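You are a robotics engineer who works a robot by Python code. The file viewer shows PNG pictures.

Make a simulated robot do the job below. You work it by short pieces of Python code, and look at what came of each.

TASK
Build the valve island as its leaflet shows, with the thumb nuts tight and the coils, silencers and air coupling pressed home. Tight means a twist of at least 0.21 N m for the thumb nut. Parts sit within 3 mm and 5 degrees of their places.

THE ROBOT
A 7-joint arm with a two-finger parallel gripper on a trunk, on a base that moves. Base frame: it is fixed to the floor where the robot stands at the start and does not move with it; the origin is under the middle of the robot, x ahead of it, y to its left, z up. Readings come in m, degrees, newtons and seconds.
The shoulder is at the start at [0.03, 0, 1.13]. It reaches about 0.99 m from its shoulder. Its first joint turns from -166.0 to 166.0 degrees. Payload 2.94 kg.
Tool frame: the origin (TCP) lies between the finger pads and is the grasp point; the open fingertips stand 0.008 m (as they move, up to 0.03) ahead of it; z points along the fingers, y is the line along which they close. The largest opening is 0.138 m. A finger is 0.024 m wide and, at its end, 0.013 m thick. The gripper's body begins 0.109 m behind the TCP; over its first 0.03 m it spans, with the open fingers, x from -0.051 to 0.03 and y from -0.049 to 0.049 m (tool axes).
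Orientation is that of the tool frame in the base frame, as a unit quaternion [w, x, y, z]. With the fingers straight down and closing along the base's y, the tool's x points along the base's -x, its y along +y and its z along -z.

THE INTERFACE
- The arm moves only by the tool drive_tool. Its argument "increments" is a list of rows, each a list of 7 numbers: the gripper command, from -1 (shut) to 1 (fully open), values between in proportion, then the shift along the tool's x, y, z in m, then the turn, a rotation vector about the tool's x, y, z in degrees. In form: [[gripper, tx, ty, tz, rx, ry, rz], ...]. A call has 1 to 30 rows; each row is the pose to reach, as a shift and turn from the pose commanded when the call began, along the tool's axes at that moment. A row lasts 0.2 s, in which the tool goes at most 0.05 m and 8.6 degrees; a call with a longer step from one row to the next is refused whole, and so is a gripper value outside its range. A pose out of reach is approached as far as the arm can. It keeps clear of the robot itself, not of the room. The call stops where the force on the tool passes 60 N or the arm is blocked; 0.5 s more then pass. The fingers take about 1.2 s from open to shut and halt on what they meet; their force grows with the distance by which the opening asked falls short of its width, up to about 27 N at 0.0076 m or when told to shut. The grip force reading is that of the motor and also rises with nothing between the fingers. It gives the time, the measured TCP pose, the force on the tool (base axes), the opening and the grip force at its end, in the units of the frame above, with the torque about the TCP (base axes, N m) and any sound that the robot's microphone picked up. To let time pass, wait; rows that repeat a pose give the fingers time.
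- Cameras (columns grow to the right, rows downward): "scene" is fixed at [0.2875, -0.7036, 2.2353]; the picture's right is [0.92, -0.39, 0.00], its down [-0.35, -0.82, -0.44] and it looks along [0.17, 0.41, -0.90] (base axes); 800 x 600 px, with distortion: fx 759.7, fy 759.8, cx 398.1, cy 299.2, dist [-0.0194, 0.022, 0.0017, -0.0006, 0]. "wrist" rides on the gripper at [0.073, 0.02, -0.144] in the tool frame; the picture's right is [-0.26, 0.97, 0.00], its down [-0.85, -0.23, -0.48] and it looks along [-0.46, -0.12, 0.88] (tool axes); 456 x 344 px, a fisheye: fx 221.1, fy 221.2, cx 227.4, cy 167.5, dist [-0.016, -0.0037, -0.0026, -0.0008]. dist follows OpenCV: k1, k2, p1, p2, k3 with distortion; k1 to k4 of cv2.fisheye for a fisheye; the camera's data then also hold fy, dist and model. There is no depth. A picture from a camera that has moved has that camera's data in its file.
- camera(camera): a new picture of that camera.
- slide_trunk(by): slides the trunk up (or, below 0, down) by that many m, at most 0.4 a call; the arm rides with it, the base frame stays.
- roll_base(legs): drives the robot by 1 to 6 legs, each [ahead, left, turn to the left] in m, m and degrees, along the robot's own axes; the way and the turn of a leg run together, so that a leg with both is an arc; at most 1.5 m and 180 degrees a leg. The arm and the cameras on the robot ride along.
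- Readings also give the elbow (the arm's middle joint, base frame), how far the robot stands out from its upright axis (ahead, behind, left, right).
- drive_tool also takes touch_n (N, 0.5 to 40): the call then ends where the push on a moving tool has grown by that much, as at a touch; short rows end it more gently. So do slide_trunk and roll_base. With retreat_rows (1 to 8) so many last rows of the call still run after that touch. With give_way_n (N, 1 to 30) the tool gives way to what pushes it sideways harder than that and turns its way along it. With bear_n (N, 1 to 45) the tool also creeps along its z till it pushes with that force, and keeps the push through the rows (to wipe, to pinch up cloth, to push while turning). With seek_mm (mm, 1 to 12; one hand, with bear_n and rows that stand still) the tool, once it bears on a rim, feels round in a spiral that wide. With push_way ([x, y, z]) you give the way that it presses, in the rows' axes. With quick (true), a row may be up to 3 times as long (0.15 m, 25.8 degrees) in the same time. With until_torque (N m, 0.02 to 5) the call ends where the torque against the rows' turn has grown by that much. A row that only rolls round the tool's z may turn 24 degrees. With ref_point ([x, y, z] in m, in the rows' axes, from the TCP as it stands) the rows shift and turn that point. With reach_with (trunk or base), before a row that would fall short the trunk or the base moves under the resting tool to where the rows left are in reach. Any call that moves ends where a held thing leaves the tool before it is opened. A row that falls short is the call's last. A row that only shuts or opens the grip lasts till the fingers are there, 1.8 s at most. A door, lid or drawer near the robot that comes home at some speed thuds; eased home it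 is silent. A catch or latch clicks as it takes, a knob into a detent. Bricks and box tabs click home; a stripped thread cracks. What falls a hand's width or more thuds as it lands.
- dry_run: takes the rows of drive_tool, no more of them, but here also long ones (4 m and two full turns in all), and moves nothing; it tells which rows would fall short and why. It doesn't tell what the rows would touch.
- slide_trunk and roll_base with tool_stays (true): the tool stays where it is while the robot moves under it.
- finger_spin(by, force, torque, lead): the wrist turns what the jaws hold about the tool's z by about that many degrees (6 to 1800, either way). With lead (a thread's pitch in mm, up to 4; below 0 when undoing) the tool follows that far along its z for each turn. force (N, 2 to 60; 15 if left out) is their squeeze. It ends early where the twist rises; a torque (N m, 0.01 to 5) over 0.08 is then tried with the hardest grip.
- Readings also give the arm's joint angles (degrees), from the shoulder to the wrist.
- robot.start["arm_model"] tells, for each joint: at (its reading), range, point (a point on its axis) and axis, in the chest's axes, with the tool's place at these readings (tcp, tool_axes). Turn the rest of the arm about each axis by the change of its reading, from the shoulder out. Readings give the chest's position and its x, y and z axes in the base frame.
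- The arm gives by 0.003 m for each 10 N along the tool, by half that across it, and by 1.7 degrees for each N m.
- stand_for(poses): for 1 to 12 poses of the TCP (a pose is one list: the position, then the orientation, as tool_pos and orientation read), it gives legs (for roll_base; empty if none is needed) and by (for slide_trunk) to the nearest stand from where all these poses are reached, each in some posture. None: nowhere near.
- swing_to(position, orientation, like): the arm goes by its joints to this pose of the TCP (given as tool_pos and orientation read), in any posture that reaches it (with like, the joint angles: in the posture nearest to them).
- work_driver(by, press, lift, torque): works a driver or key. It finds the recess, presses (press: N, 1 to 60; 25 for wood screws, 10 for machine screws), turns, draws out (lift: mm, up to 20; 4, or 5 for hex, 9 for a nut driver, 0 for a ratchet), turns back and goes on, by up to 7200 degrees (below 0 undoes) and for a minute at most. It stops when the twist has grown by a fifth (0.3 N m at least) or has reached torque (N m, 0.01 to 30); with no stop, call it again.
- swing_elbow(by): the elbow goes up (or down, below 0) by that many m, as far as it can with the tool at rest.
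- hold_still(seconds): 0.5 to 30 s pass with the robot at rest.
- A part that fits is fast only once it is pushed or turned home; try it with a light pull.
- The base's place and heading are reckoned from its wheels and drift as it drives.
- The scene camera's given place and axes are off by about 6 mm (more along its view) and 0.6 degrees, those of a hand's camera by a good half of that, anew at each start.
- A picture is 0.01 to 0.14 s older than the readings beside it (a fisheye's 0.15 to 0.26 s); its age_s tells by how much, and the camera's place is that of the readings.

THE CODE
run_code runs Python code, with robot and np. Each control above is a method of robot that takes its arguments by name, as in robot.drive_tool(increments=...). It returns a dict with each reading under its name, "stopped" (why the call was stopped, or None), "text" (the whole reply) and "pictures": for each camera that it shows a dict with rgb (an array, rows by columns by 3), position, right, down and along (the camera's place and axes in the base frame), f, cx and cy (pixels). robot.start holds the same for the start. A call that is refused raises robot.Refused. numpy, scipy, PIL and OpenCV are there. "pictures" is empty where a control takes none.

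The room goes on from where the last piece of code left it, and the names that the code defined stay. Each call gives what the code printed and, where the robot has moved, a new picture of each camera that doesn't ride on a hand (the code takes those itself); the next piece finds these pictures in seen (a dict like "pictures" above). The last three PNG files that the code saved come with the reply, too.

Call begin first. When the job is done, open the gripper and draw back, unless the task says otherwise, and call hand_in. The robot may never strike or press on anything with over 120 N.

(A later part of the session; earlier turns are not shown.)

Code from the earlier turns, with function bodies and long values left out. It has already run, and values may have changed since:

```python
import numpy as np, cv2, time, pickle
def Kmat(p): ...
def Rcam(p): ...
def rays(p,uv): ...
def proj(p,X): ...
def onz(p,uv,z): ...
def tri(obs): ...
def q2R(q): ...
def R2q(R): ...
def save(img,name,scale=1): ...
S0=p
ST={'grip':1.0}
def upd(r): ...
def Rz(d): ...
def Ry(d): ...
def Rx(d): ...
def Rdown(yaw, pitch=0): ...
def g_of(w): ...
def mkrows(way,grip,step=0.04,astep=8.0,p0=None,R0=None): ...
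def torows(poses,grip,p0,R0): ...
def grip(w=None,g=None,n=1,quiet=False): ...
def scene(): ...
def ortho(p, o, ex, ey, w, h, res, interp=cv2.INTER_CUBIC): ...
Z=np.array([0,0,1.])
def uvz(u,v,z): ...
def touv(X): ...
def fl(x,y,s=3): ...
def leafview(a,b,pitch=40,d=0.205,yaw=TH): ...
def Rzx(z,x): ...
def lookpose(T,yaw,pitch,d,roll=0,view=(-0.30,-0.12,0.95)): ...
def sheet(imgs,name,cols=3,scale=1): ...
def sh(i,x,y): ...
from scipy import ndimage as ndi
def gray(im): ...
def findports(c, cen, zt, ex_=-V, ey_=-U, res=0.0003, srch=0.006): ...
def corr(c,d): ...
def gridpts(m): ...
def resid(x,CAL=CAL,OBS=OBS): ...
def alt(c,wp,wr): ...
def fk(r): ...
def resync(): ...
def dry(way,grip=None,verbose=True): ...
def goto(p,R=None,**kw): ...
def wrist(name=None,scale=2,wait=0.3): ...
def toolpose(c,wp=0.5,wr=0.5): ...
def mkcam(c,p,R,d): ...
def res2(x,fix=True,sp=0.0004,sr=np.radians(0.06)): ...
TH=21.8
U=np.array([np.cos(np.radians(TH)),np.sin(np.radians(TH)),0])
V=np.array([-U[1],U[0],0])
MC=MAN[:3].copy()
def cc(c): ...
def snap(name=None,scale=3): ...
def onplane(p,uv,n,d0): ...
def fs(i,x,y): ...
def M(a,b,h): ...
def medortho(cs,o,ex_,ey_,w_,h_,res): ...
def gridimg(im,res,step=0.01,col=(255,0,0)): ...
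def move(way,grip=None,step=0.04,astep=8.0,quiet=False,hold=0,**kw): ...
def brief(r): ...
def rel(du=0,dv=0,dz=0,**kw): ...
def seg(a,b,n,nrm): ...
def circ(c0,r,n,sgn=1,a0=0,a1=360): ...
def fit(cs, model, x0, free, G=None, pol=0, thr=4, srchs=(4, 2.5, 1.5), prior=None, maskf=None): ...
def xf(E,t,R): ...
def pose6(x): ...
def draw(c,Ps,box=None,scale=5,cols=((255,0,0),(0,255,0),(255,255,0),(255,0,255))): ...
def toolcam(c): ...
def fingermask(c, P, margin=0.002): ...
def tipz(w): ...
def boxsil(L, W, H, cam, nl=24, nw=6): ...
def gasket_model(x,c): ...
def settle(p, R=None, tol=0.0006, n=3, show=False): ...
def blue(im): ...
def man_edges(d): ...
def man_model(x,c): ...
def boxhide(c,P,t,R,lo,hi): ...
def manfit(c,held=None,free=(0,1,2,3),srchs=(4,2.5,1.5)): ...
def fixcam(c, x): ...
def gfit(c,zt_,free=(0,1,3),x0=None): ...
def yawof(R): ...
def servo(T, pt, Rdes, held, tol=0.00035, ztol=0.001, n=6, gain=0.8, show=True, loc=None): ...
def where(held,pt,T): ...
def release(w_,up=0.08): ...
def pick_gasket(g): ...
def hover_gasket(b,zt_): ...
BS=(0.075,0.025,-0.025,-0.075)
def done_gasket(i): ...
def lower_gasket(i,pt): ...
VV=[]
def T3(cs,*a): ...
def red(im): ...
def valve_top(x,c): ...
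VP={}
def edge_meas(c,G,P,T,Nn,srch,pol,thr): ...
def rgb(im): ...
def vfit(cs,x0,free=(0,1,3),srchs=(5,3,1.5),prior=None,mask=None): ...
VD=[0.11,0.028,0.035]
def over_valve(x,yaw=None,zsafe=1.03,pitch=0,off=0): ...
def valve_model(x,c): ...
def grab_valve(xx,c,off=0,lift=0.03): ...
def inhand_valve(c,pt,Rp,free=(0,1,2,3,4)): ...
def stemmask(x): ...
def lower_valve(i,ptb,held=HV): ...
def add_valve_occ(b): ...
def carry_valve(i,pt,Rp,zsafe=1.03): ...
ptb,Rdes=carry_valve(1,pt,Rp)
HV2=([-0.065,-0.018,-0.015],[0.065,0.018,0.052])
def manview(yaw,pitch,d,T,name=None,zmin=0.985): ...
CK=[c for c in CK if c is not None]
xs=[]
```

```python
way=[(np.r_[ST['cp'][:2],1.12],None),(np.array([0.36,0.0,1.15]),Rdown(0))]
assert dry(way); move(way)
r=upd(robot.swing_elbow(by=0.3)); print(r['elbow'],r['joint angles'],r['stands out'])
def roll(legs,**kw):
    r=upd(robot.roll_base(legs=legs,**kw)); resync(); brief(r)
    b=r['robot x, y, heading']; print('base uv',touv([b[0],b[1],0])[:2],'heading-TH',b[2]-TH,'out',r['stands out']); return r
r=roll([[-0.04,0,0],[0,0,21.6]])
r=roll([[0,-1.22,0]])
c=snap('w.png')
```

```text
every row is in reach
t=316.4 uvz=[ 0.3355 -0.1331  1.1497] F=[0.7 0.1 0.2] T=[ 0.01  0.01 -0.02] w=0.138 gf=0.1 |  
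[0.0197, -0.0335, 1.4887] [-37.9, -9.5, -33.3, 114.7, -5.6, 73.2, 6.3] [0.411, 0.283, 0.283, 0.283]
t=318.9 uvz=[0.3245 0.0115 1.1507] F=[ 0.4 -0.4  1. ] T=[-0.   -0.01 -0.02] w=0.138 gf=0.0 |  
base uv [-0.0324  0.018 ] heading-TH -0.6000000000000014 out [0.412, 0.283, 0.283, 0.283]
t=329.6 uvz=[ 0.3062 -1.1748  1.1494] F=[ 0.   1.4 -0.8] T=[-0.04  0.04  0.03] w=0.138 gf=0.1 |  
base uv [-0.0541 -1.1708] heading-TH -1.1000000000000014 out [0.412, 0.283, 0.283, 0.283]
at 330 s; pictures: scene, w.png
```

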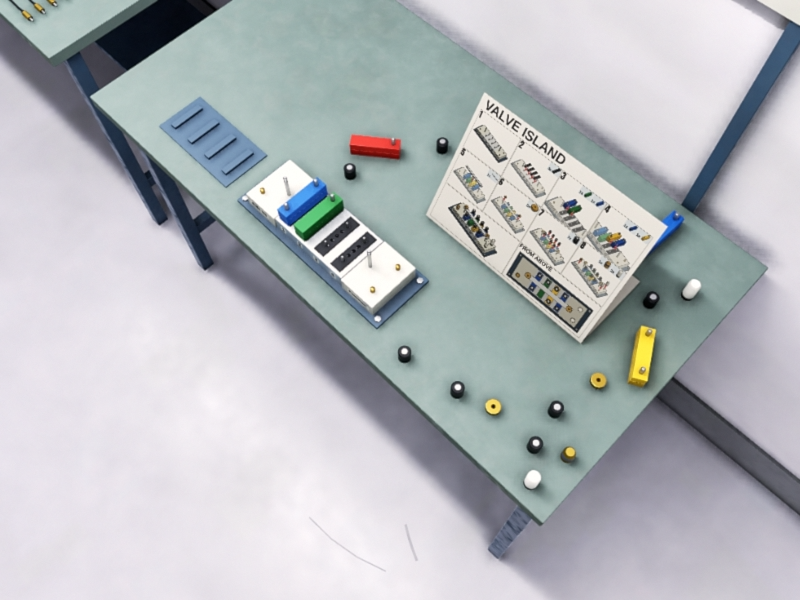

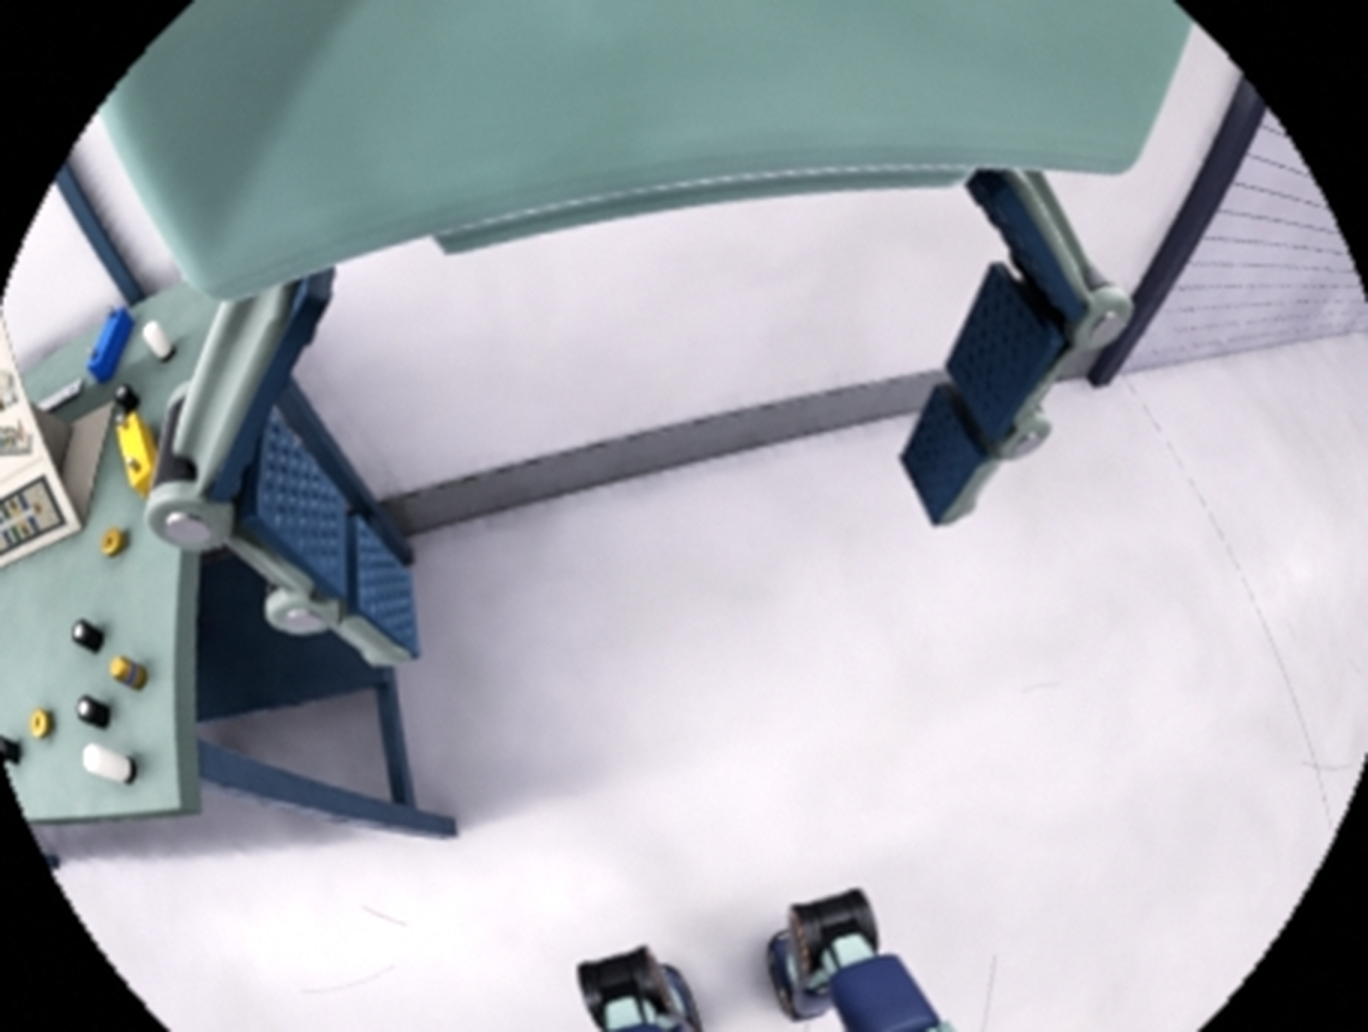

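```python
print('corner',touv(onz(c,[fl(181,810),fl(180,560)],0.85)),'wall foot',touv(onz(c,[fl(420,535),fl(900,418),fl(1100,385)],0)),'leg',touv(onz(c,[fl(457,835),fl(412,562)],0)))
print('scene corner',touv(onz(S0,[(542,520),(767,268)],0.85)))
r=roll([[0,0,91.1]])
r=roll([[0,-0.55,0]])
c=snap('w.png')
```

```text
corner [[ 0.3293 -0.7647  0.85  ]
 [ 0.5628 -0.7633  0.85  ]] wall foot [[ 1.0609 -0.7622  0.    ]
 [ 1.0614 -1.9852  0.    ]
 [ 1.0307 -2.7348  0.    ]] leg [[ 0.3743 -0.7399  0.    ]
 [ 0.9956 -0.7358  0.    ]]
scene corner [[ 0.3595 -0.7687  0.85  ]
 [ 1.0833 -0.7701  0.85  ]]
t=334.2 uvz=[-0.0399 -0.8082  1.1513] F=[ 0.1 -0.7 -0.5] T=[ 0.02 -0.01  0.  ] w=0.138 gf=0.2 |  
base uv [-0.0545 -1.1717] heading-TH 87.10000000000001 out [0.412, 0.283, 0.283, 0.283]
t=339.6 uvz=[ 0.5049 -0.8257  1.1497] F=[ 0.3 -0.8  0.5] T=[-0.01  0.05  0.02] w=0.138 gf=0.2 |  
base uv [ 0.5015 -1.1824] heading-TH 89.0 out [0.412, 0.283, 0.283, 0.283]
at 340 s; pictures: scene, w.png
```

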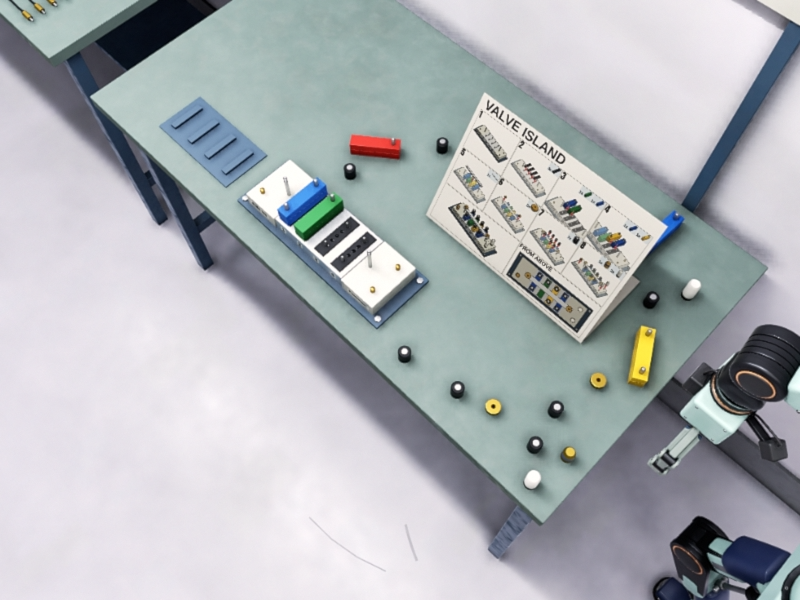

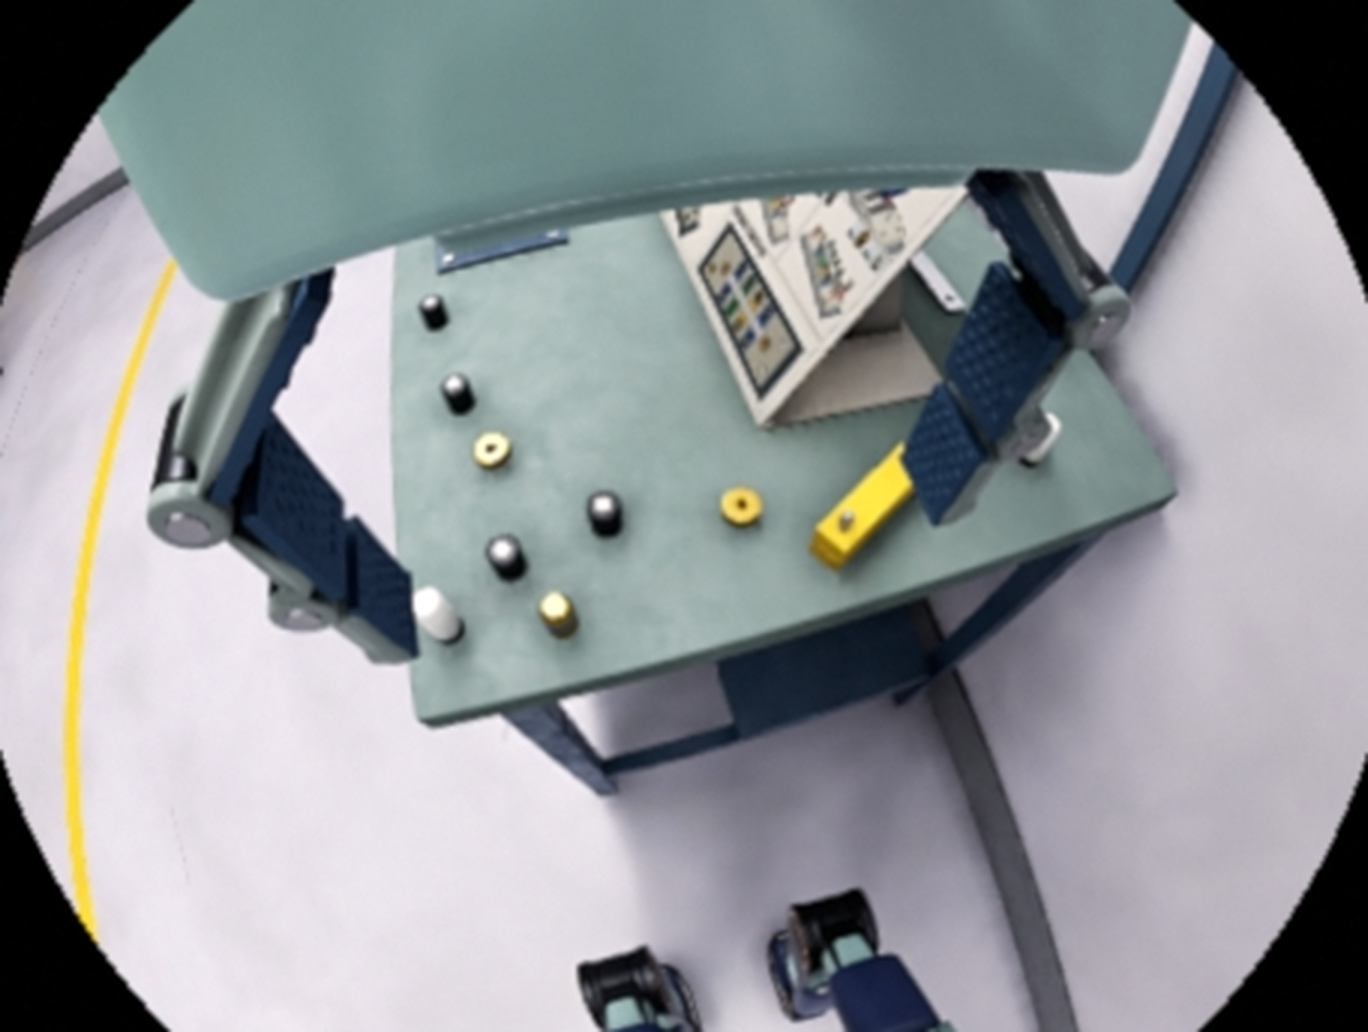

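```python
print('corners',touv(onz(c,[fl(418,717),fl(1176,487),fl(800,612)],0.85)))
print('wall foot',touv(onz(c,[fl(930,700),fl(985,850),fl(1030,1020)],0)))
print('leaf',touv(onz(c,[fl(762,427)],0.85)),'plate',touv(onz(c,[fl(438,270),fl(567,238)],0.855)))
print('nuts',touv(onz(c,[fl(490,448),fl(741,504)],0.862)))
print('ref nuts',touv(onz(VV[0],[fl(1086,829),fl(1092,448)],0.862)))
```

```text
corners [[ 0.3294 -0.762   0.85  ]
 [ 1.0426 -0.7609  0.85  ]
 [ 0.6156 -0.7578  0.85  ]]
wall foot [[ 1.0652 -0.7592  0.    ]
 [ 1.0632 -1.1041  0.    ]
 [ 1.0454 -1.5211  0.    ]]
leaf [[ 0.6448 -0.5932  0.85  ]] plate [[ 0.3848 -0.2859  0.855 ]
 [ 0.5319 -0.2855  0.855 ]]
nuts [[ 0.4201 -0.5576  0.862 ]
 [ 0.5999 -0.6663  0.862 ]]
ref nuts [[ 0.4279 -0.5707  0.862 ]
 [ 0.6088 -0.6802  0.862 ]]
at 340 s; pictures: none, as the robot has not moved
```

```python
r=roll([[0,-0.225,0]],touch_n=15)
b=r['robot x, y, heading']; bv=touv([b[0],b[1],0])[1]
r=roll([[-1.082-bv,0,0]],touch_n=15)
r=upd(robot.slide_trunk(by=0.08)); resync(); brief(r); print(r['elbow'],r['chest position'])
Y90=TH+90
way=[(uvz(0.88,-0.72,1.18),Rdown(Y90,0))]
if dry(way): move(way); c=snap('w.png'); RV=[c]
print(touv(ST['r']['elbow']),ST['r']['joint angles'])
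```

```text
t=345.2 uvz=[ 0.733  -0.8291  1.1511] F=[ 0.6  0.2 -0.1] T=[ 0.    0.03 -0.01] w=0.138 gf=0.1 |  
base uv [ 0.7291 -1.1935] heading-TH 88.8 out [0.412, 0.283, 0.283, 0.283]
t=347.9 uvz=[ 0.7349 -0.7215  1.1499] F=[-0.8 -0.2  0.3] T=[-0.04 -0.    0.02] w=0.138 gf=0.1 |  
base uv [ 0.7312 -1.0858] heading-TH 89.10000000000001 out [0.412, 0.283, 0.283, 0.283]
t=349.4 uvz=[ 0.7346 -0.7226  1.2297] F=[-0.6 -0.1  0.4] T=[ 0.02 -0.04  0.02] w=0.138 gf=0.0 |  
[1.1069, -0.7094, 1.5691] [1.0792, -0.736, 1.2115]
every row is in reach
t=351.3 uvz=[ 0.8801 -0.7232  1.1796] F=[-0.1  0.1 -0.4] T=[ 0.    0.01 -0.01] w=0.138 gf=0.1 |  
[ 0.7453 -1.023   1.5703] [-26.6, -0.4, -49.9, 115.7, -0.1, 64.6, -24.5]
at 352 s; pictures: scene, w.png
```

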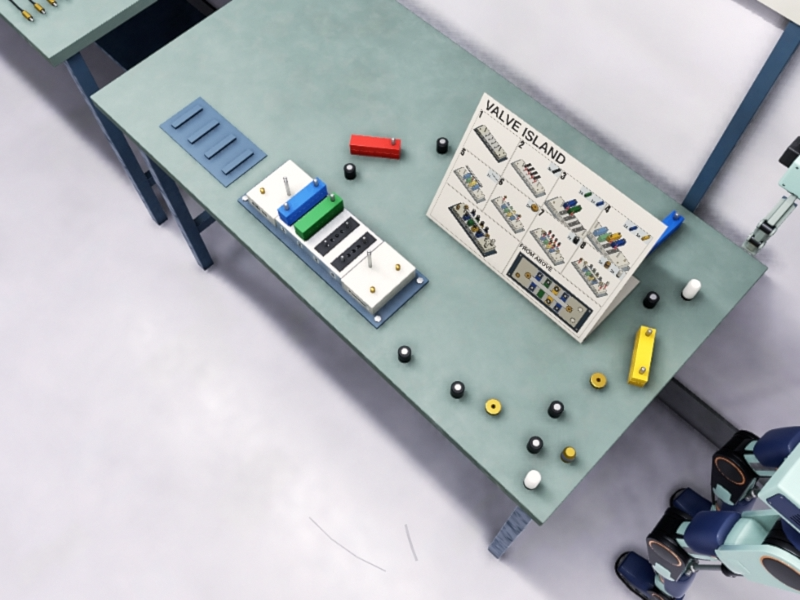

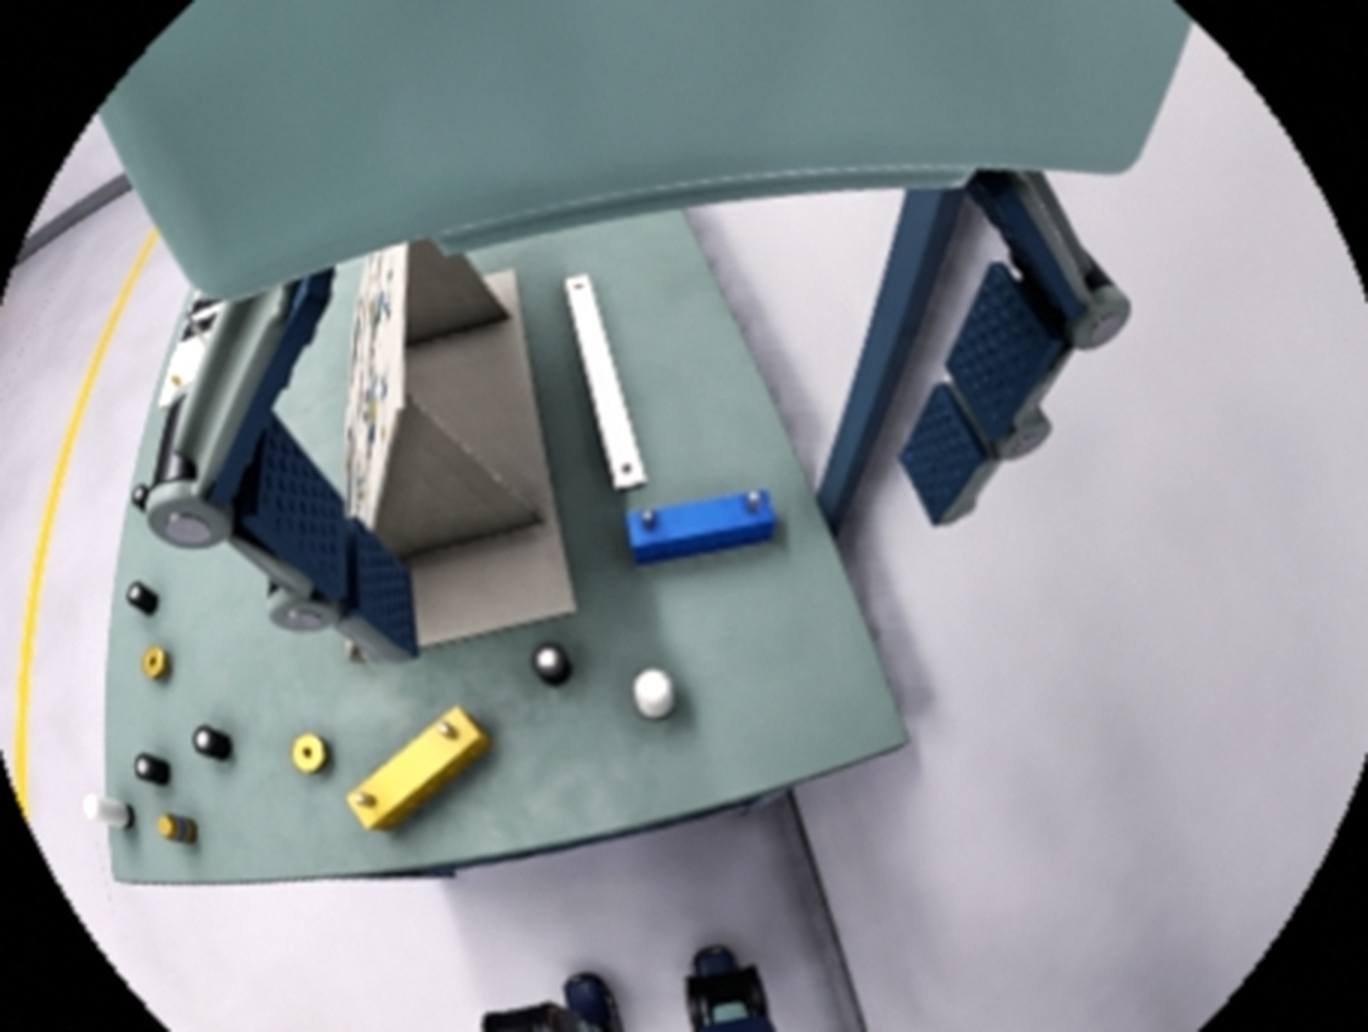

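```python
print('bar',touv(onz(c,[fl(627,468),fl(579,286)],0.858)),'blue',touv(onz(c,[fl(628,512),fl(768,490),fl(775,516),fl(634,543)],0.8857)))
print('yellow',touv(onz(c,[fl(347,797),fl(457,706),fl(480,735),fl(369,829)],0.8857)),'coil',touv(onz(c,[fl(548,660)],0.88)),'sil',touv(onz(c,[fl(654,690)],0.895)))
print('wall',touv(onz(c,[fl(908,740),fl(820,500),fl(683,212)],0.85)))
for p_,R_ in [(uvz(0.80,-0.76,1.12),Rdown(Y90,12)),(uvz(0.88,-0.75,1.02),Rdown(Y90,12))]:
    if dry([(p_,R_)]): goto(p_,R_); RV.append(snap(f'w{len(RV)}.png'))
```

```text
bar [[ 0.8973 -0.4862  0.858 ]
 [ 0.8979 -0.2419  0.858 ]] blue [[ 0.887  -0.5441  0.8857]
 [ 0.9965 -0.5537  0.8857]
 [ 0.9941 -0.5771  0.8857]
 [ 0.8853 -0.5712  0.8857]]
yellow [[ 0.6387 -0.7136  0.8857]
 [ 0.7349 -0.6627  0.8857]
 [ 0.748  -0.6866  0.8857]
 [ 0.6527 -0.7387  0.8857]] coil [[ 0.805  -0.6423  0.88  ]] sil [[ 0.8718 -0.6857  0.895 ]]
wall [[ 1.0423 -0.766   0.85  ]
 [ 1.0472 -0.5547  0.85  ]
 [ 1.0447 -0.1259  0.85  ]]
every row is in reach
t=353.5 uvz=[ 0.8011 -0.7604  1.1192] F=[ 0.3 -0.1  0.6] T=[ 0.01 -0.02  0.02] w=0.138 gf=0.0 |  
every row is in reach
t=355.4 uvz=[ 0.8785 -0.75    1.0196] F=[-0.4 -0.3  0.4] T=[ 0.03 -0.01 -0.01] w=0.138 gf=0.0 |
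at 356 s; pictures: scene, w1.png, w2.png
```

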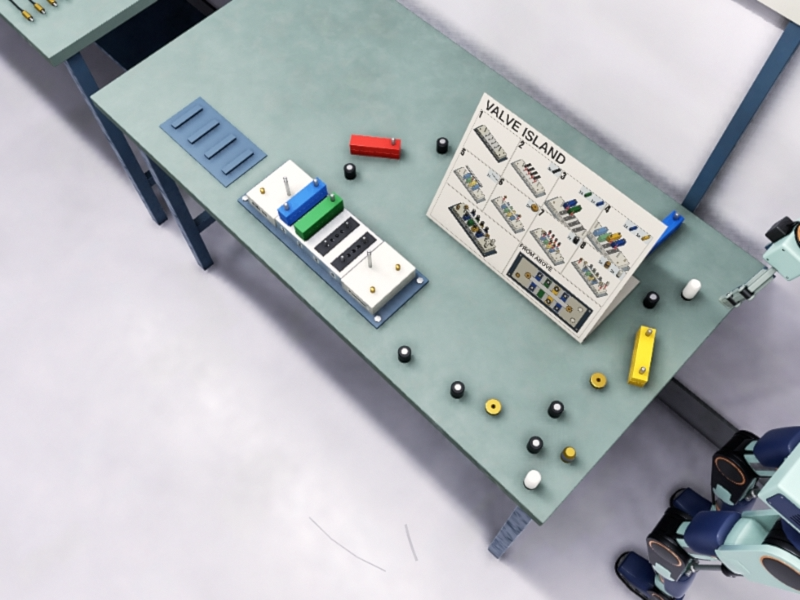

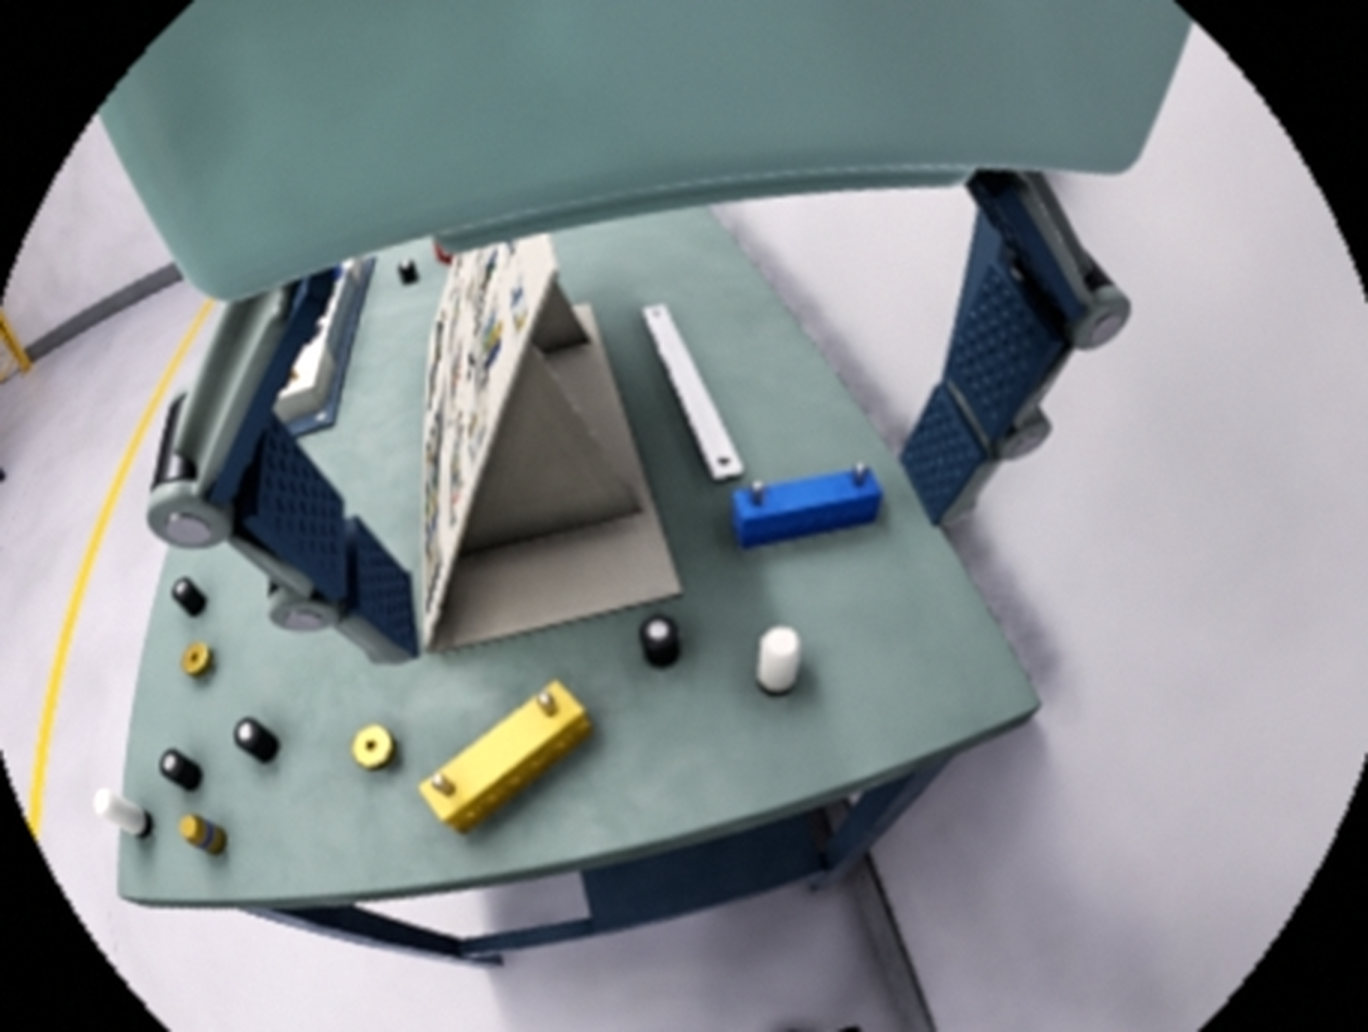

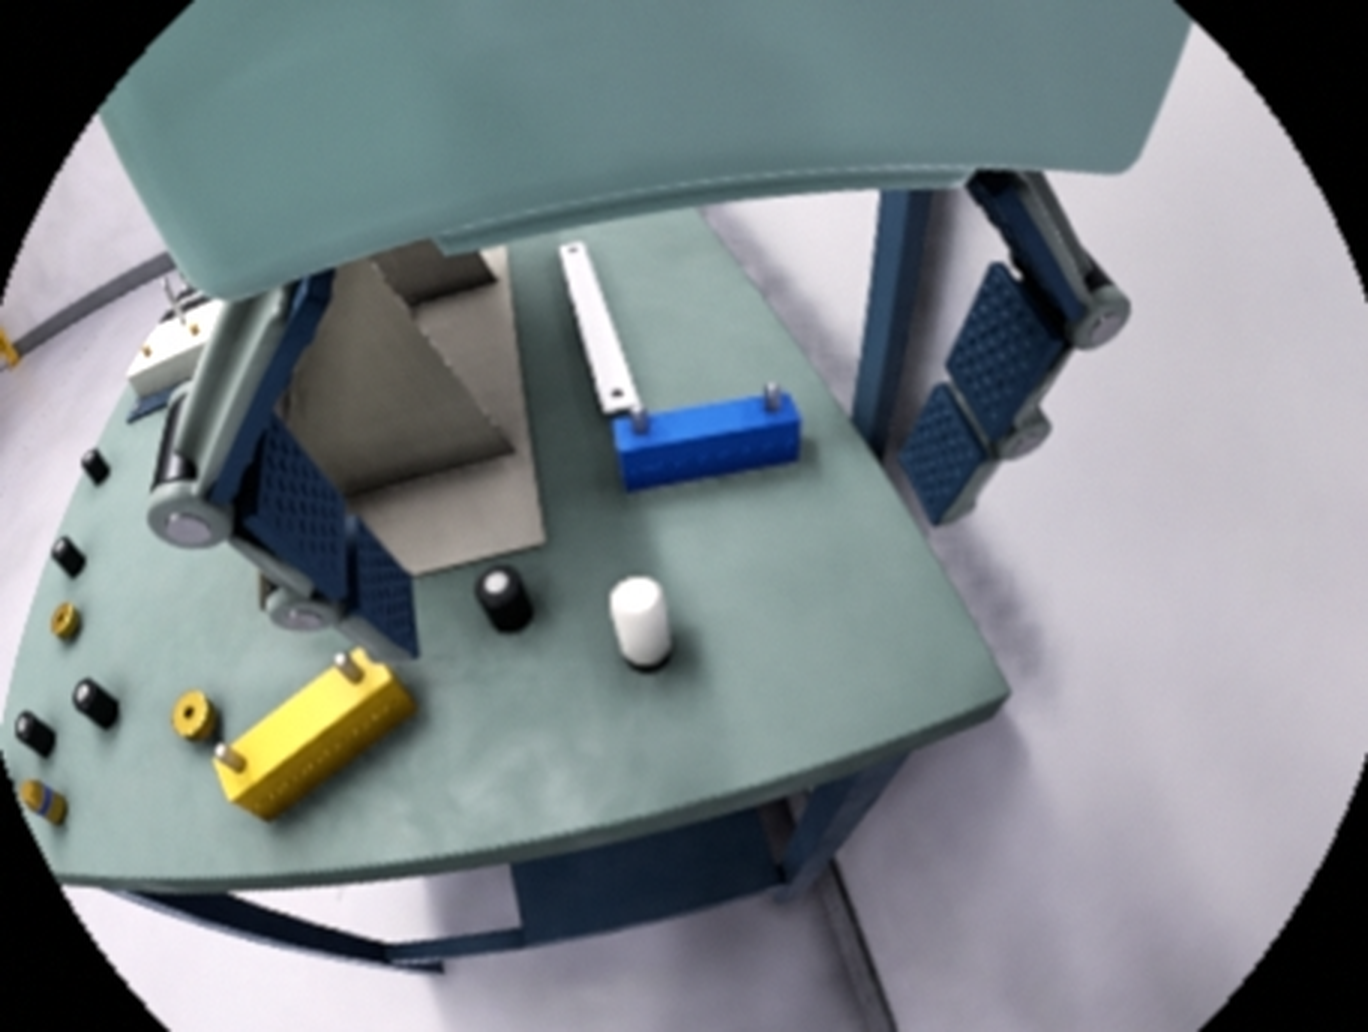

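```python
print('leaf top'); LT=T3(RV,(403,402),(556,272),None)
print('foot'); T3(RV,(577,609),(682,594),(546,541))
print('bar holes'); T3(RV,(627,468),(724,461),(616,393)); T3(RV,(579,286),(656,314),(572,250))
print('bar end'); T3(RV,(612,486),(714,477),(604,412)); T3(RV,(646,480),(742,471),(638,406))
print('coil top'); T3(RV,(548,660),(658,630),(496,583)); print('sil top'); T3(RV,(654,690),(781,642),(636,598))
print('nut2'); T3(RV,(307,752),(370,745),(190,712)); print('coupl'); T3(RV,(167,826),(190,826),(30,792))
print('post',touv(onz(RV[2],[fl(852,420),fl(880,455)],0.85)))
def cyl_edges(r,H,cam,rt=None,top=True,bot=True,z0=0.12,z1=0.85,rb=None):
    # axis z, top at z=0, bottom at -H
    d=np.hypot(cam[0],cam[1]); a=np.degrees(np.arctan2(cam[1],cam[0])); E=[]
    rt=r if rt is None else rt; rb=r if rb is None else rb
    if d>r*1.5:
        b=np.degrees(np.arccos(r/d))
        for s_ in (1,-1):
            n=np.array([np.cos(np.radians(a+s_*b)),np.sin(np.radians(a+s_*b)),0])
            E.append(seg(r*n-[0,0,H*z0],r*n-[0,0,H*z1],8,n))
        if bot: E.append(circ([0,0,-H],rb,10,1,a-b*0.85,a+b*0.85))
        if top: E.append(circ([0,0,0],rt,12,1,a+b+10,a+360-b-10))
    else: E.append(circ([0,0,0],r,24,1))
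    return np.vstack(E)
def cyl_model(x,c):
    t,R=pose6(x); cam=ST['ccam'][c['id']]
    return xf(cyl_edges(x[6],x[7],cam,rt=x[8]),t,R)
def cfit(cs,x0,free=(0,1),srchs=(5,3,1.5),mask=fingermask,prior=None,G=rgb,pol=0):
    if isinstance(cs,dict): cs=[cs]
    t,R=pose6(x0); ST['ccam']={c['id']:R.T@(np.array(c['position'])-t) for c in cs}
    return fit(cs,cyl_model,x0,free,G=G,pol=pol,thr=3,maskf=mask,srchs=srchs,prior=prior)
CP={}
for k,(u0,v0,z0,r0) in dict(coilG=(0.805,-0.6423,0.882,0.012),sil2=(0.872,-0.686,0.90,0.011),nut2=(0.60,-0.666,0.864,0.014),coupl=(0.455,-0.712,0.89,0.011)).items():
    x,info=cfit(RV,np.r_[uvz(u0,v0,z0),0,0,0,r0,z0-0.8505,r0*0.9],(0,1,2,6,7)); CP[k]=x; print(k,touv(x[:3]),x[6:],info['n'],info['mad'])
for k,(u0,v0,a0) in dict(blue2=(0.9407,-0.5615,-4),yellow=(0.6936,-0.7004,28)).items():
    x,info=vfit(RV,np.r_[uvz(u0,v0,0.8857),TH+a0,0,0,VD],[0,1,2,3],srchs=(3,1.5)); VP[k]=x
    print(k,touv(x[:3]),x[3]-TH,x[6:],info['n'],info['mad'])
ims=[]
for k in CP:
    t,R=pose6(CP[k]); ST['ccam']={c['id']:R.T@(np.array(c['position'])-t) for c in RV}; ims.append(cyl_model(CP[k],RV[2]))
save(draw(RV[2],ims,scale=5),'o0.png')
```

```text
leaf top
[ 0.7889 -0.5915  1.1103] [0.22 0.23]
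foot
[ 0.8308 -0.5976  0.8509] [0.25 0.57 0.5 ]
bar holes
[ 0.8964 -0.4883  0.8606] [0.29 0.19 0.45]
[ 0.897  -0.2445  0.86  ] [0.25 0.21 0.22]
bar end
[ 0.8832 -0.5006  0.8572] [0.82 0.43 0.51]
[ 0.909  -0.4996  0.8546] [0.52 0.26 0.52]
coil top
[ 0.8049 -0.643   0.8826] [0.23 0.27 0.16]
sil top
[ 0.8708 -0.6878  0.9064] [0.57 0.8  0.4 ]
nut2
[ 0.5965 -0.6696  0.865 ] [0.13 0.18 0.09]
coupl
[ 0.4475 -0.7202  0.8815] [0.2  0.46 0.25]
post [[ 1.0446 -0.5535  0.85  ]
 [ 1.0476 -0.5902  0.85  ]]
coilG [ 0.8046 -0.6417  0.8715] [0.0124 0.0198 0.0108] 109 0.16299561963647263
Traceback (most recent call last):
  File "code56", line 31, in <module>
    x,info=cfit(RV,np.r_[uvz(u0,v0,z0),0,0,0,r0,z0-0.8505,r0*0.9],(0,1,2,6,7)); CP[k]=x; print(k,touv(x[:3]),x[6:],info['n'],info['mad'])
           ~~~~^^^^^^^^^^^^^^^^^^^^^^^^^^^^^^^^^^^^^^^^^^^^^^^^^^^^^^^^^^^^^^^
  File "code56", line 28, in cfit
    return fit(cs,cyl_model,x0,free,G=G,pol=pol,thr=3,maskf=mask,srchs=srchs,prior=prior)
ValueError: operands could not be broadcast together with shapes (24,2) (38,2)
at 356 s; pictures: none, as the robot has not moved
```

```python
def cyl_edges(r,H,cam,rt=None,top=True,bot=True,z0=0.15,z1=0.85,rb=None):
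    d=np.hypot(cam[0],cam[1]); a=np.degrees(np.arctan2(cam[1],cam[0])); E=[]
    rt=r if rt is None else rt; rb=r if rb is None else rb
    if d>0.025:
        b=np.degrees(np.arccos(min(r/d,0.9)))
        for s_ in (1,-1):
            n=np.array([np.cos(np.radians(a+s_*b)),np.sin(np.radians(a+s_*b)),0])
            E.append(seg(r*n-[0,0,H*z0],r*n-[0,0,H*z1],8,n))
        if bot: E.append(circ([0,0,-H],rb,10,1,a-b*0.85,a+b*0.85))
        if top: E.append(circ([0,0,0],rt,12,1,a+b+10,a+360-b-10))
    else: E.append(circ([0,0,0],r,24,1))
    return np.vstack(E)
for k,xy,z in [('C',(181,585),.8826),('D',(181,590),.8826)][:0]: pass
print('D',touv(onz(RV[1],[fl(181,587)],.8826)),'E',touv(onz(RV[1],[fl(246,731)],.8826)),'F',touv(onz(RV[1],[fl(171,761)],.8826)),'C',touv(onz(RV[2],[fl(88,457)],.8826)),'nut1',touv(onz(RV[1],[fl(194,658)],.865)),'sil1',touv(onz(RV[1],[fl(105,803)],.906)))
for k,(u0,v0,a0) in dict(blue2=(0.9407,-0.5615,-4),yellow=(0.6936,-0.7004,28)).items():
    x,info=vfit(RV,np.r_[uvz(u0,v0,0.8857),TH+a0,0,0,VD],[0,1,2,3],srchs=(3,1.5)); VP[k]=x
    print(k,touv(x[:3]),x[3]-TH,x[6:],info['n'],info['mad'])
x,info=cfit(RV,np.r_[uvz(0.8708,-0.6878,0.9064),0,0,0,0.011,0.056,0.009],(0,1,2,6,7)); CP['sil2']=x; print(touv(x[:3]),x[6:],info['n'],info['mad'])
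save(draw(RV[2],[cyl_model(x,RV[2])],scale=10),'o1.png')
xx,c=over_valve(VP['yellow'],zsafe=1.02)
print(touv(ST['r']['elbow']),ST['r']['joint angles'])
```

```text
D [[ 0.4    -0.4962  0.8826]] E [[ 0.4999 -0.6511  0.8826]] F [[ 0.4227 -0.6663  0.8826]] C [[ 0.3827 -0.3785  0.8826]] nut1 [[ 0.4181 -0.5633  0.865 ]] sil1 [[ 0.3704 -0.7071  0.906 ]]
blue2 [ 0.939  -0.5627  0.8853] -3.6399736860562903 [0.11  0.028 0.035] 220 0.11183409731080285
yellow [ 0.6929 -0.7003  0.8864] 28.063364909298013 [0.11  0.028 0.035] 224 0.11942382640093305
[ 0.871  -0.6842  0.9051] [0.0119 0.0449 0.009 ] 114 0.2363624196893152
valve [ 0.6918 -0.7002  0.8855] 27.942261351340104 in tool [ 1.0724  1.5962 57.3578] 62 0.28933394188513195
[ 0.5453 -0.8842  1.4741] [-55.2, 40.0, -56.2, 131.0, 57.1, 39.5, 17.0]
at 360 s; pictures: scene, o1.png, o0.png
```

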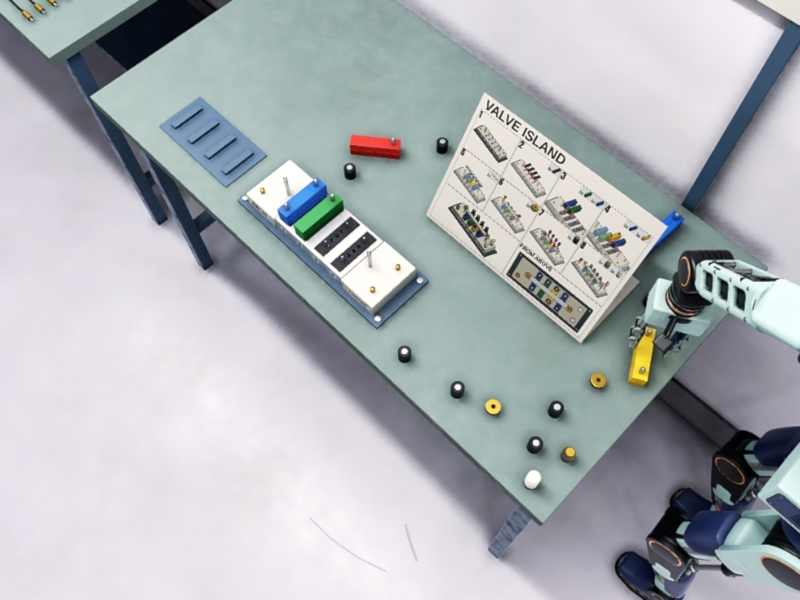

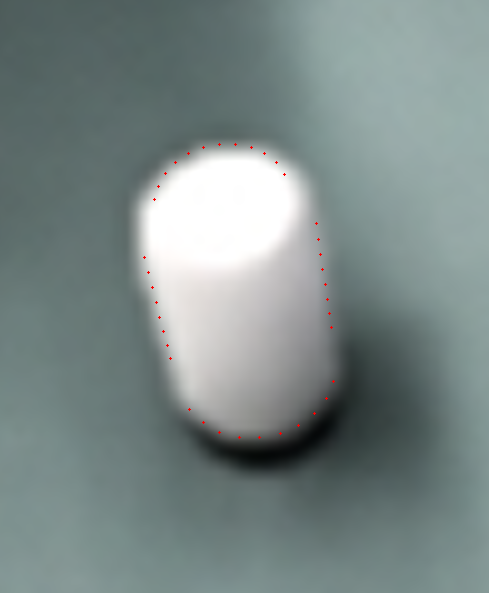

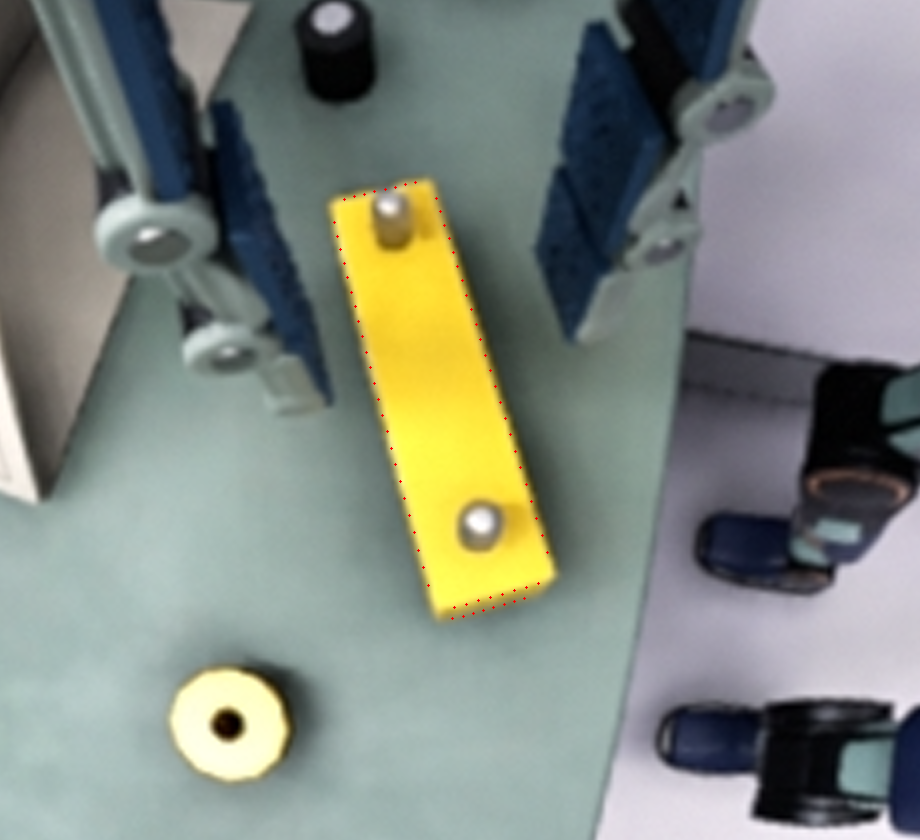

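```python
pt,Rp,c0=grab_valve(xx,c)
zg=c0['P'][2]
def setdown(zg,wopen,up=0.10):
    # lower until the part touches the table
    goto(np.r_[ST['cp'][:2],zg+0.012],step=0.012,quiet=True,touch_n=8); assert not ST['bad']
    r=rel(dz=-0.02,step=0.001,touch_n=4); print('dz at touch',(ST['p'][2]-zg)*1000)
    assert abs(ST['p'][2]-zg)<0.003
    release(wopen,up)
way=[(np.r_[ST['cp'][:2],0.99],None),(uvz(0.55,-0.66,0.99),Rdown(TH+10)),(uvz(0.505,-0.43,0.99),Rdown(TH)),(uvz(0.505,-0.43,0.94),Rdown(TH))]
assert dry(way); move(way,step=0.03)
setdown(zg,0.045)
c=snap('w.png')
```

```text
t=362.5 uvz=[ 0.691  -0.6999  0.8979] F=[-0.7 -0.1  0.2] T=[ 0.01  0.01 -0.01] w=0.0493 gf=0.0 |  
t=363.3 uvz=[ 0.691  -0.6999  0.8981] F=[ 0.7  0.7 -0.7] T=[ 0.02  0.02 -0.01] w=0.0279 gf=26.5 | mean force: [-0.02, 0.02, 0.11] 
on table: pt [-2.0071 -0.0468 12.3948] [ 0.1854 -0.0656 -0.3916] 44 0.14898814088524626
t=365.4 uvz=[ 0.6905 -0.7004  0.9278] F=[-0.6 -0.1 -3.1] T=[ 0.02  0.   -0.02] w=0.0279 gf=26.9 |  
every row is in reach
t=369.3 uvz=[ 0.5068 -0.4314  0.94  ] F=[ 0.6 -0.2 -2.6] T=[-0.04  0.01  0.01] w=0.0279 gf=26.8 |  
t=374.8 uvz=[ 0.5042 -0.4321  0.8981] F=[ 0.2 -0.3 -2.7] T=[-0.01 -0.01 -0.01] w=0.0279 gf=26.8 | stopped in row 16: TOUCH 
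dz at touch 0.00305428858493606
at 378 s; pictures: scene, w.png
```

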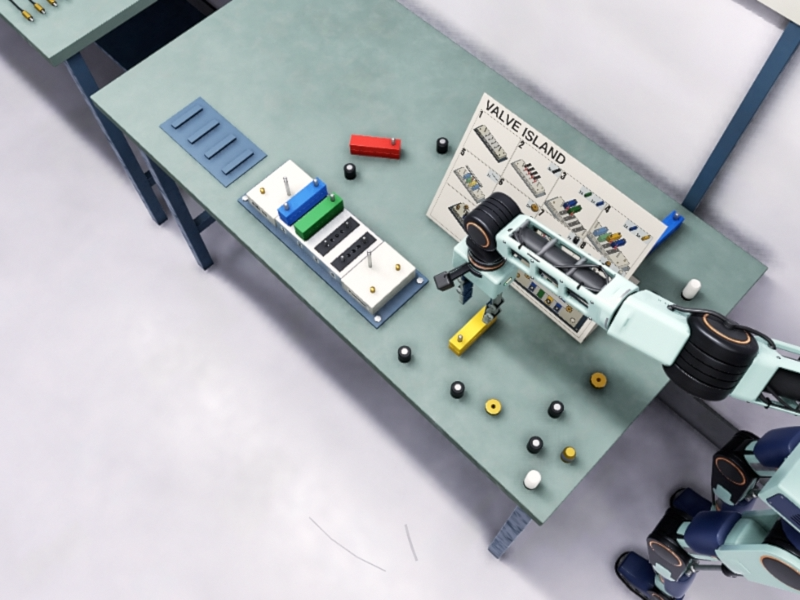

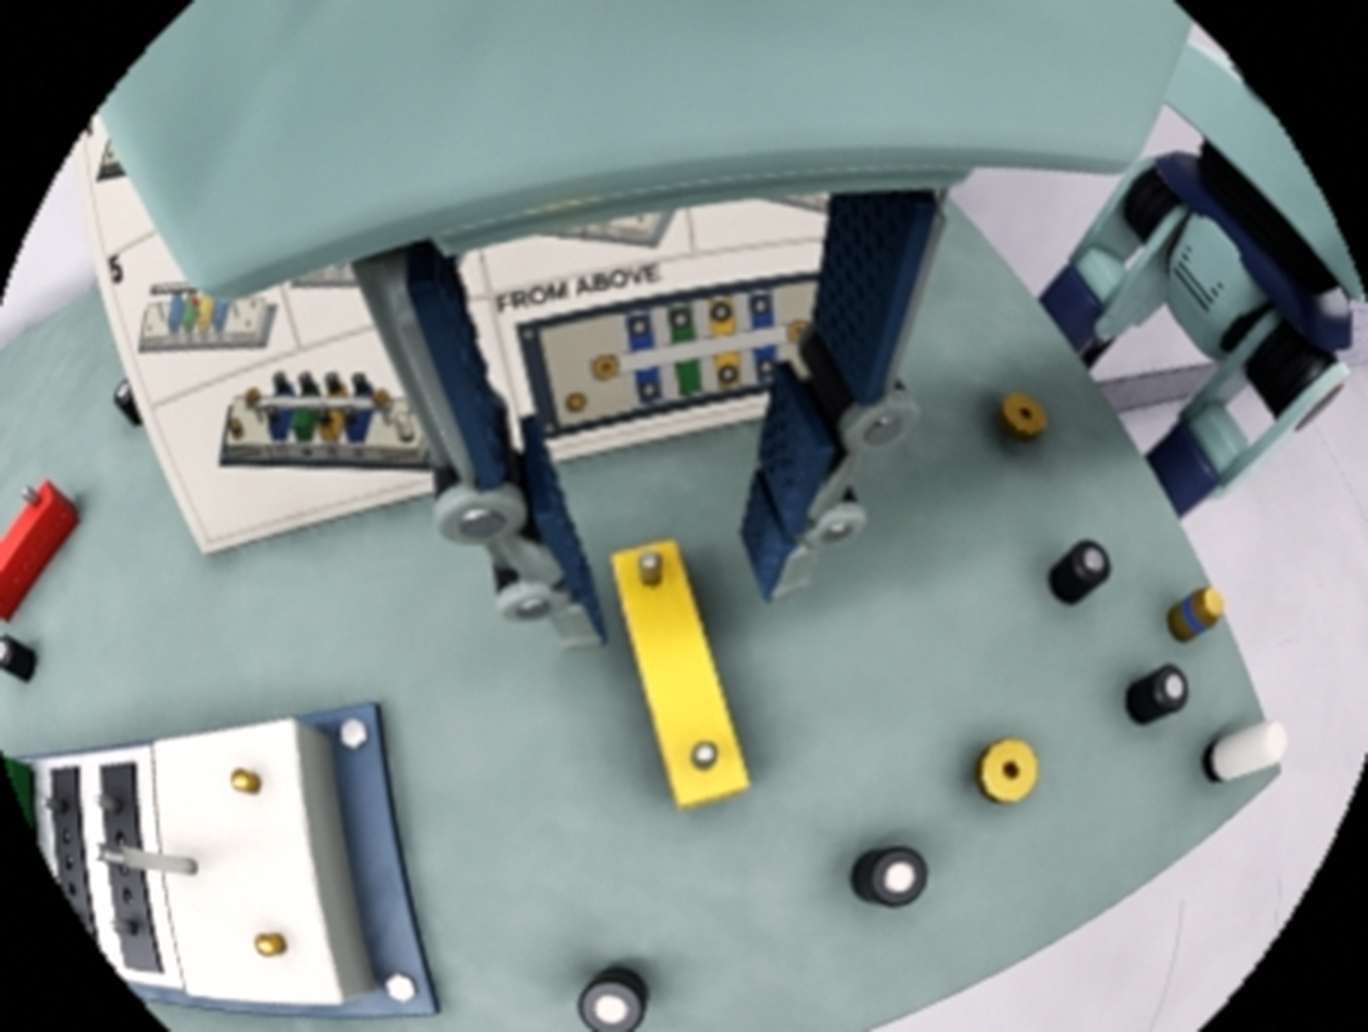

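```python
ZT=0.8505
CY=dict(coil=dict(H=0.032,r=0.012),sil=dict(H=0.055,r=0.0118),coupl=dict(H=0.04,r=0.011),nut=dict(H=0.0145,r=0.015))
def disc_model(x,c):
    t,R=pose6(x); return xf(circ([0,0,0],x[6],20,1),t,R)
def blobseed(c,X,sig,rad=0.012,sign=1,G=gray):
    res=0.0004; o=G(ortho(c,X,-V,-U,2*rad+0.02,2*rad+0.02,res)); d=sign*(ndi.gaussian_filter(o,sig/res)-ndi.gaussian_filter(o,1.8*sig/res))
    ny,nx=d.shape; yy,xx=np.mgrid[:ny,:nx]; d[np.hypot(xx-nx/2,yy-ny/2)*res>rad]=-1e9
    y,x=np.unravel_index(d.argmax(),d.shape); return X-(x-nx/2)*res*V-(y-ny/2)*res*U
def loc_cyl(c,kind,X,seed=True,rad=0.01):
    X=np.array(X,float)
    if kind=='coil':
        if seed: X=blobseed(c,X,0.003,rad)
        x,info=fit(c,disc_model,np.r_[X,0,0,0,0.0057],(0,1,6),pol=-1,thr=6,srchs=(2.5,1.5)); E=disc_model(x,c)
    elif kind=='sil':
        x,info=cfit(c,np.r_[X,0,0,0,0.0118,0.045,0.0098],(0,1),G=gray,pol=-1,srchs=(7,3,1.5) if seed else (2.5,1.5)); E=cyl_model(x,c)
    return x,info,E
def over_cyl(kind,X,yaw,pitch,depth,via=(),zsafe=1.0,wopen=0.046,hov=0.02):
    # X: top centre; depth: finger tips below top
    grip(wopen,quiet=True); R=Rdown(yaw,pitch); G=np.array(X)-Z*depth
    p=G-R[:,2]*0.030-R[:,2]*(depth+hov)/R[2,2]*-1
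    way=[(np.r_[ST['cp'][:2],max(zsafe,ST['cp'][2])],None)]+list(via)+[(p+R[:,2]*(max(zsafe,p[2])-p[2])/R[2,2],R),(p,R)]
    assert dry(way,verbose=False) or dry(way)
    move(way,quiet=True)
    c=snap(); x,info,E=loc_cyl(c,kind,X)
    print(kind,touv(x[:3]),x[6:],'in tool',c['Rt'].T@(x[:3]-c['P'])*1000,info['n'],info['tot'],round(info['mad'],2))
    save(draw(c,[E],box=(130,30,320,210),scale=5),'o0.png')
    return x,c
def grab_cyl(kind,x,c,depth,wmin=0.018,wmax=0.032,lift=0.03):
    G=x[:3]-Z*depth; Rt=c['Rt']
    q=Rt.T@(G-c['P'])-[0,0,0.030]
    goto(ST['cp']+Rt@(q*[1,1,0.3]),step=0.01,quiet=True)
    c=snap(); x,info,E=loc_cyl(c,kind,x[:3],seed=False); Rt=c['Rt']
    q=Rt.T@(x[:3]-Z*depth-c['P'])-[0,0,0.030]; print('2nd',q*1000)
    r=goto(ST['cp']+Rt@(q*[.7,.7,1]),step=0.004,touch_n=5,quiet=True); assert not ST['bad']
    r=grip(0.010); assert wmin<r['gripper_width']<wmax
    c0=snap(); x0,info,E=loc_cyl(c0,kind,x[:3],seed=False)
    pt=c0['Rt'].T@(x0[:3]-c0['P']); print('top in tool',pt*1000,info['n'],round(info['mad'],2))
    save(draw(c0,[E],box=(160,60,290,200),scale=7),'o1.png')
    rel(dz=lift,step=0.006,quiet=True)
    return pt,c0
x,c=over_cyl('sil',CP['sil2'][:3],TH,0,0.026,via=[(uvz(0.55,-0.72,1.0),Rdown(TH)),(uvz(0.871,-0.72,1.0),Rdown(TH))])
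print(touv(ST['r']['elbow']),ST['r']['joint angles'])
```

```text
sil [ 0.8711 -0.6838  0.9051] [0.0118 0.045  0.0098] in tool [ 0.5917  0.201  51.4337] 38 38 0.21
[ 0.639  -0.8057  1.4574] [-28.1, 43.9, -58.7, 123.4, 55.6, 45.9, 21.4]
at 384 s; pictures: scene, o0.png
```

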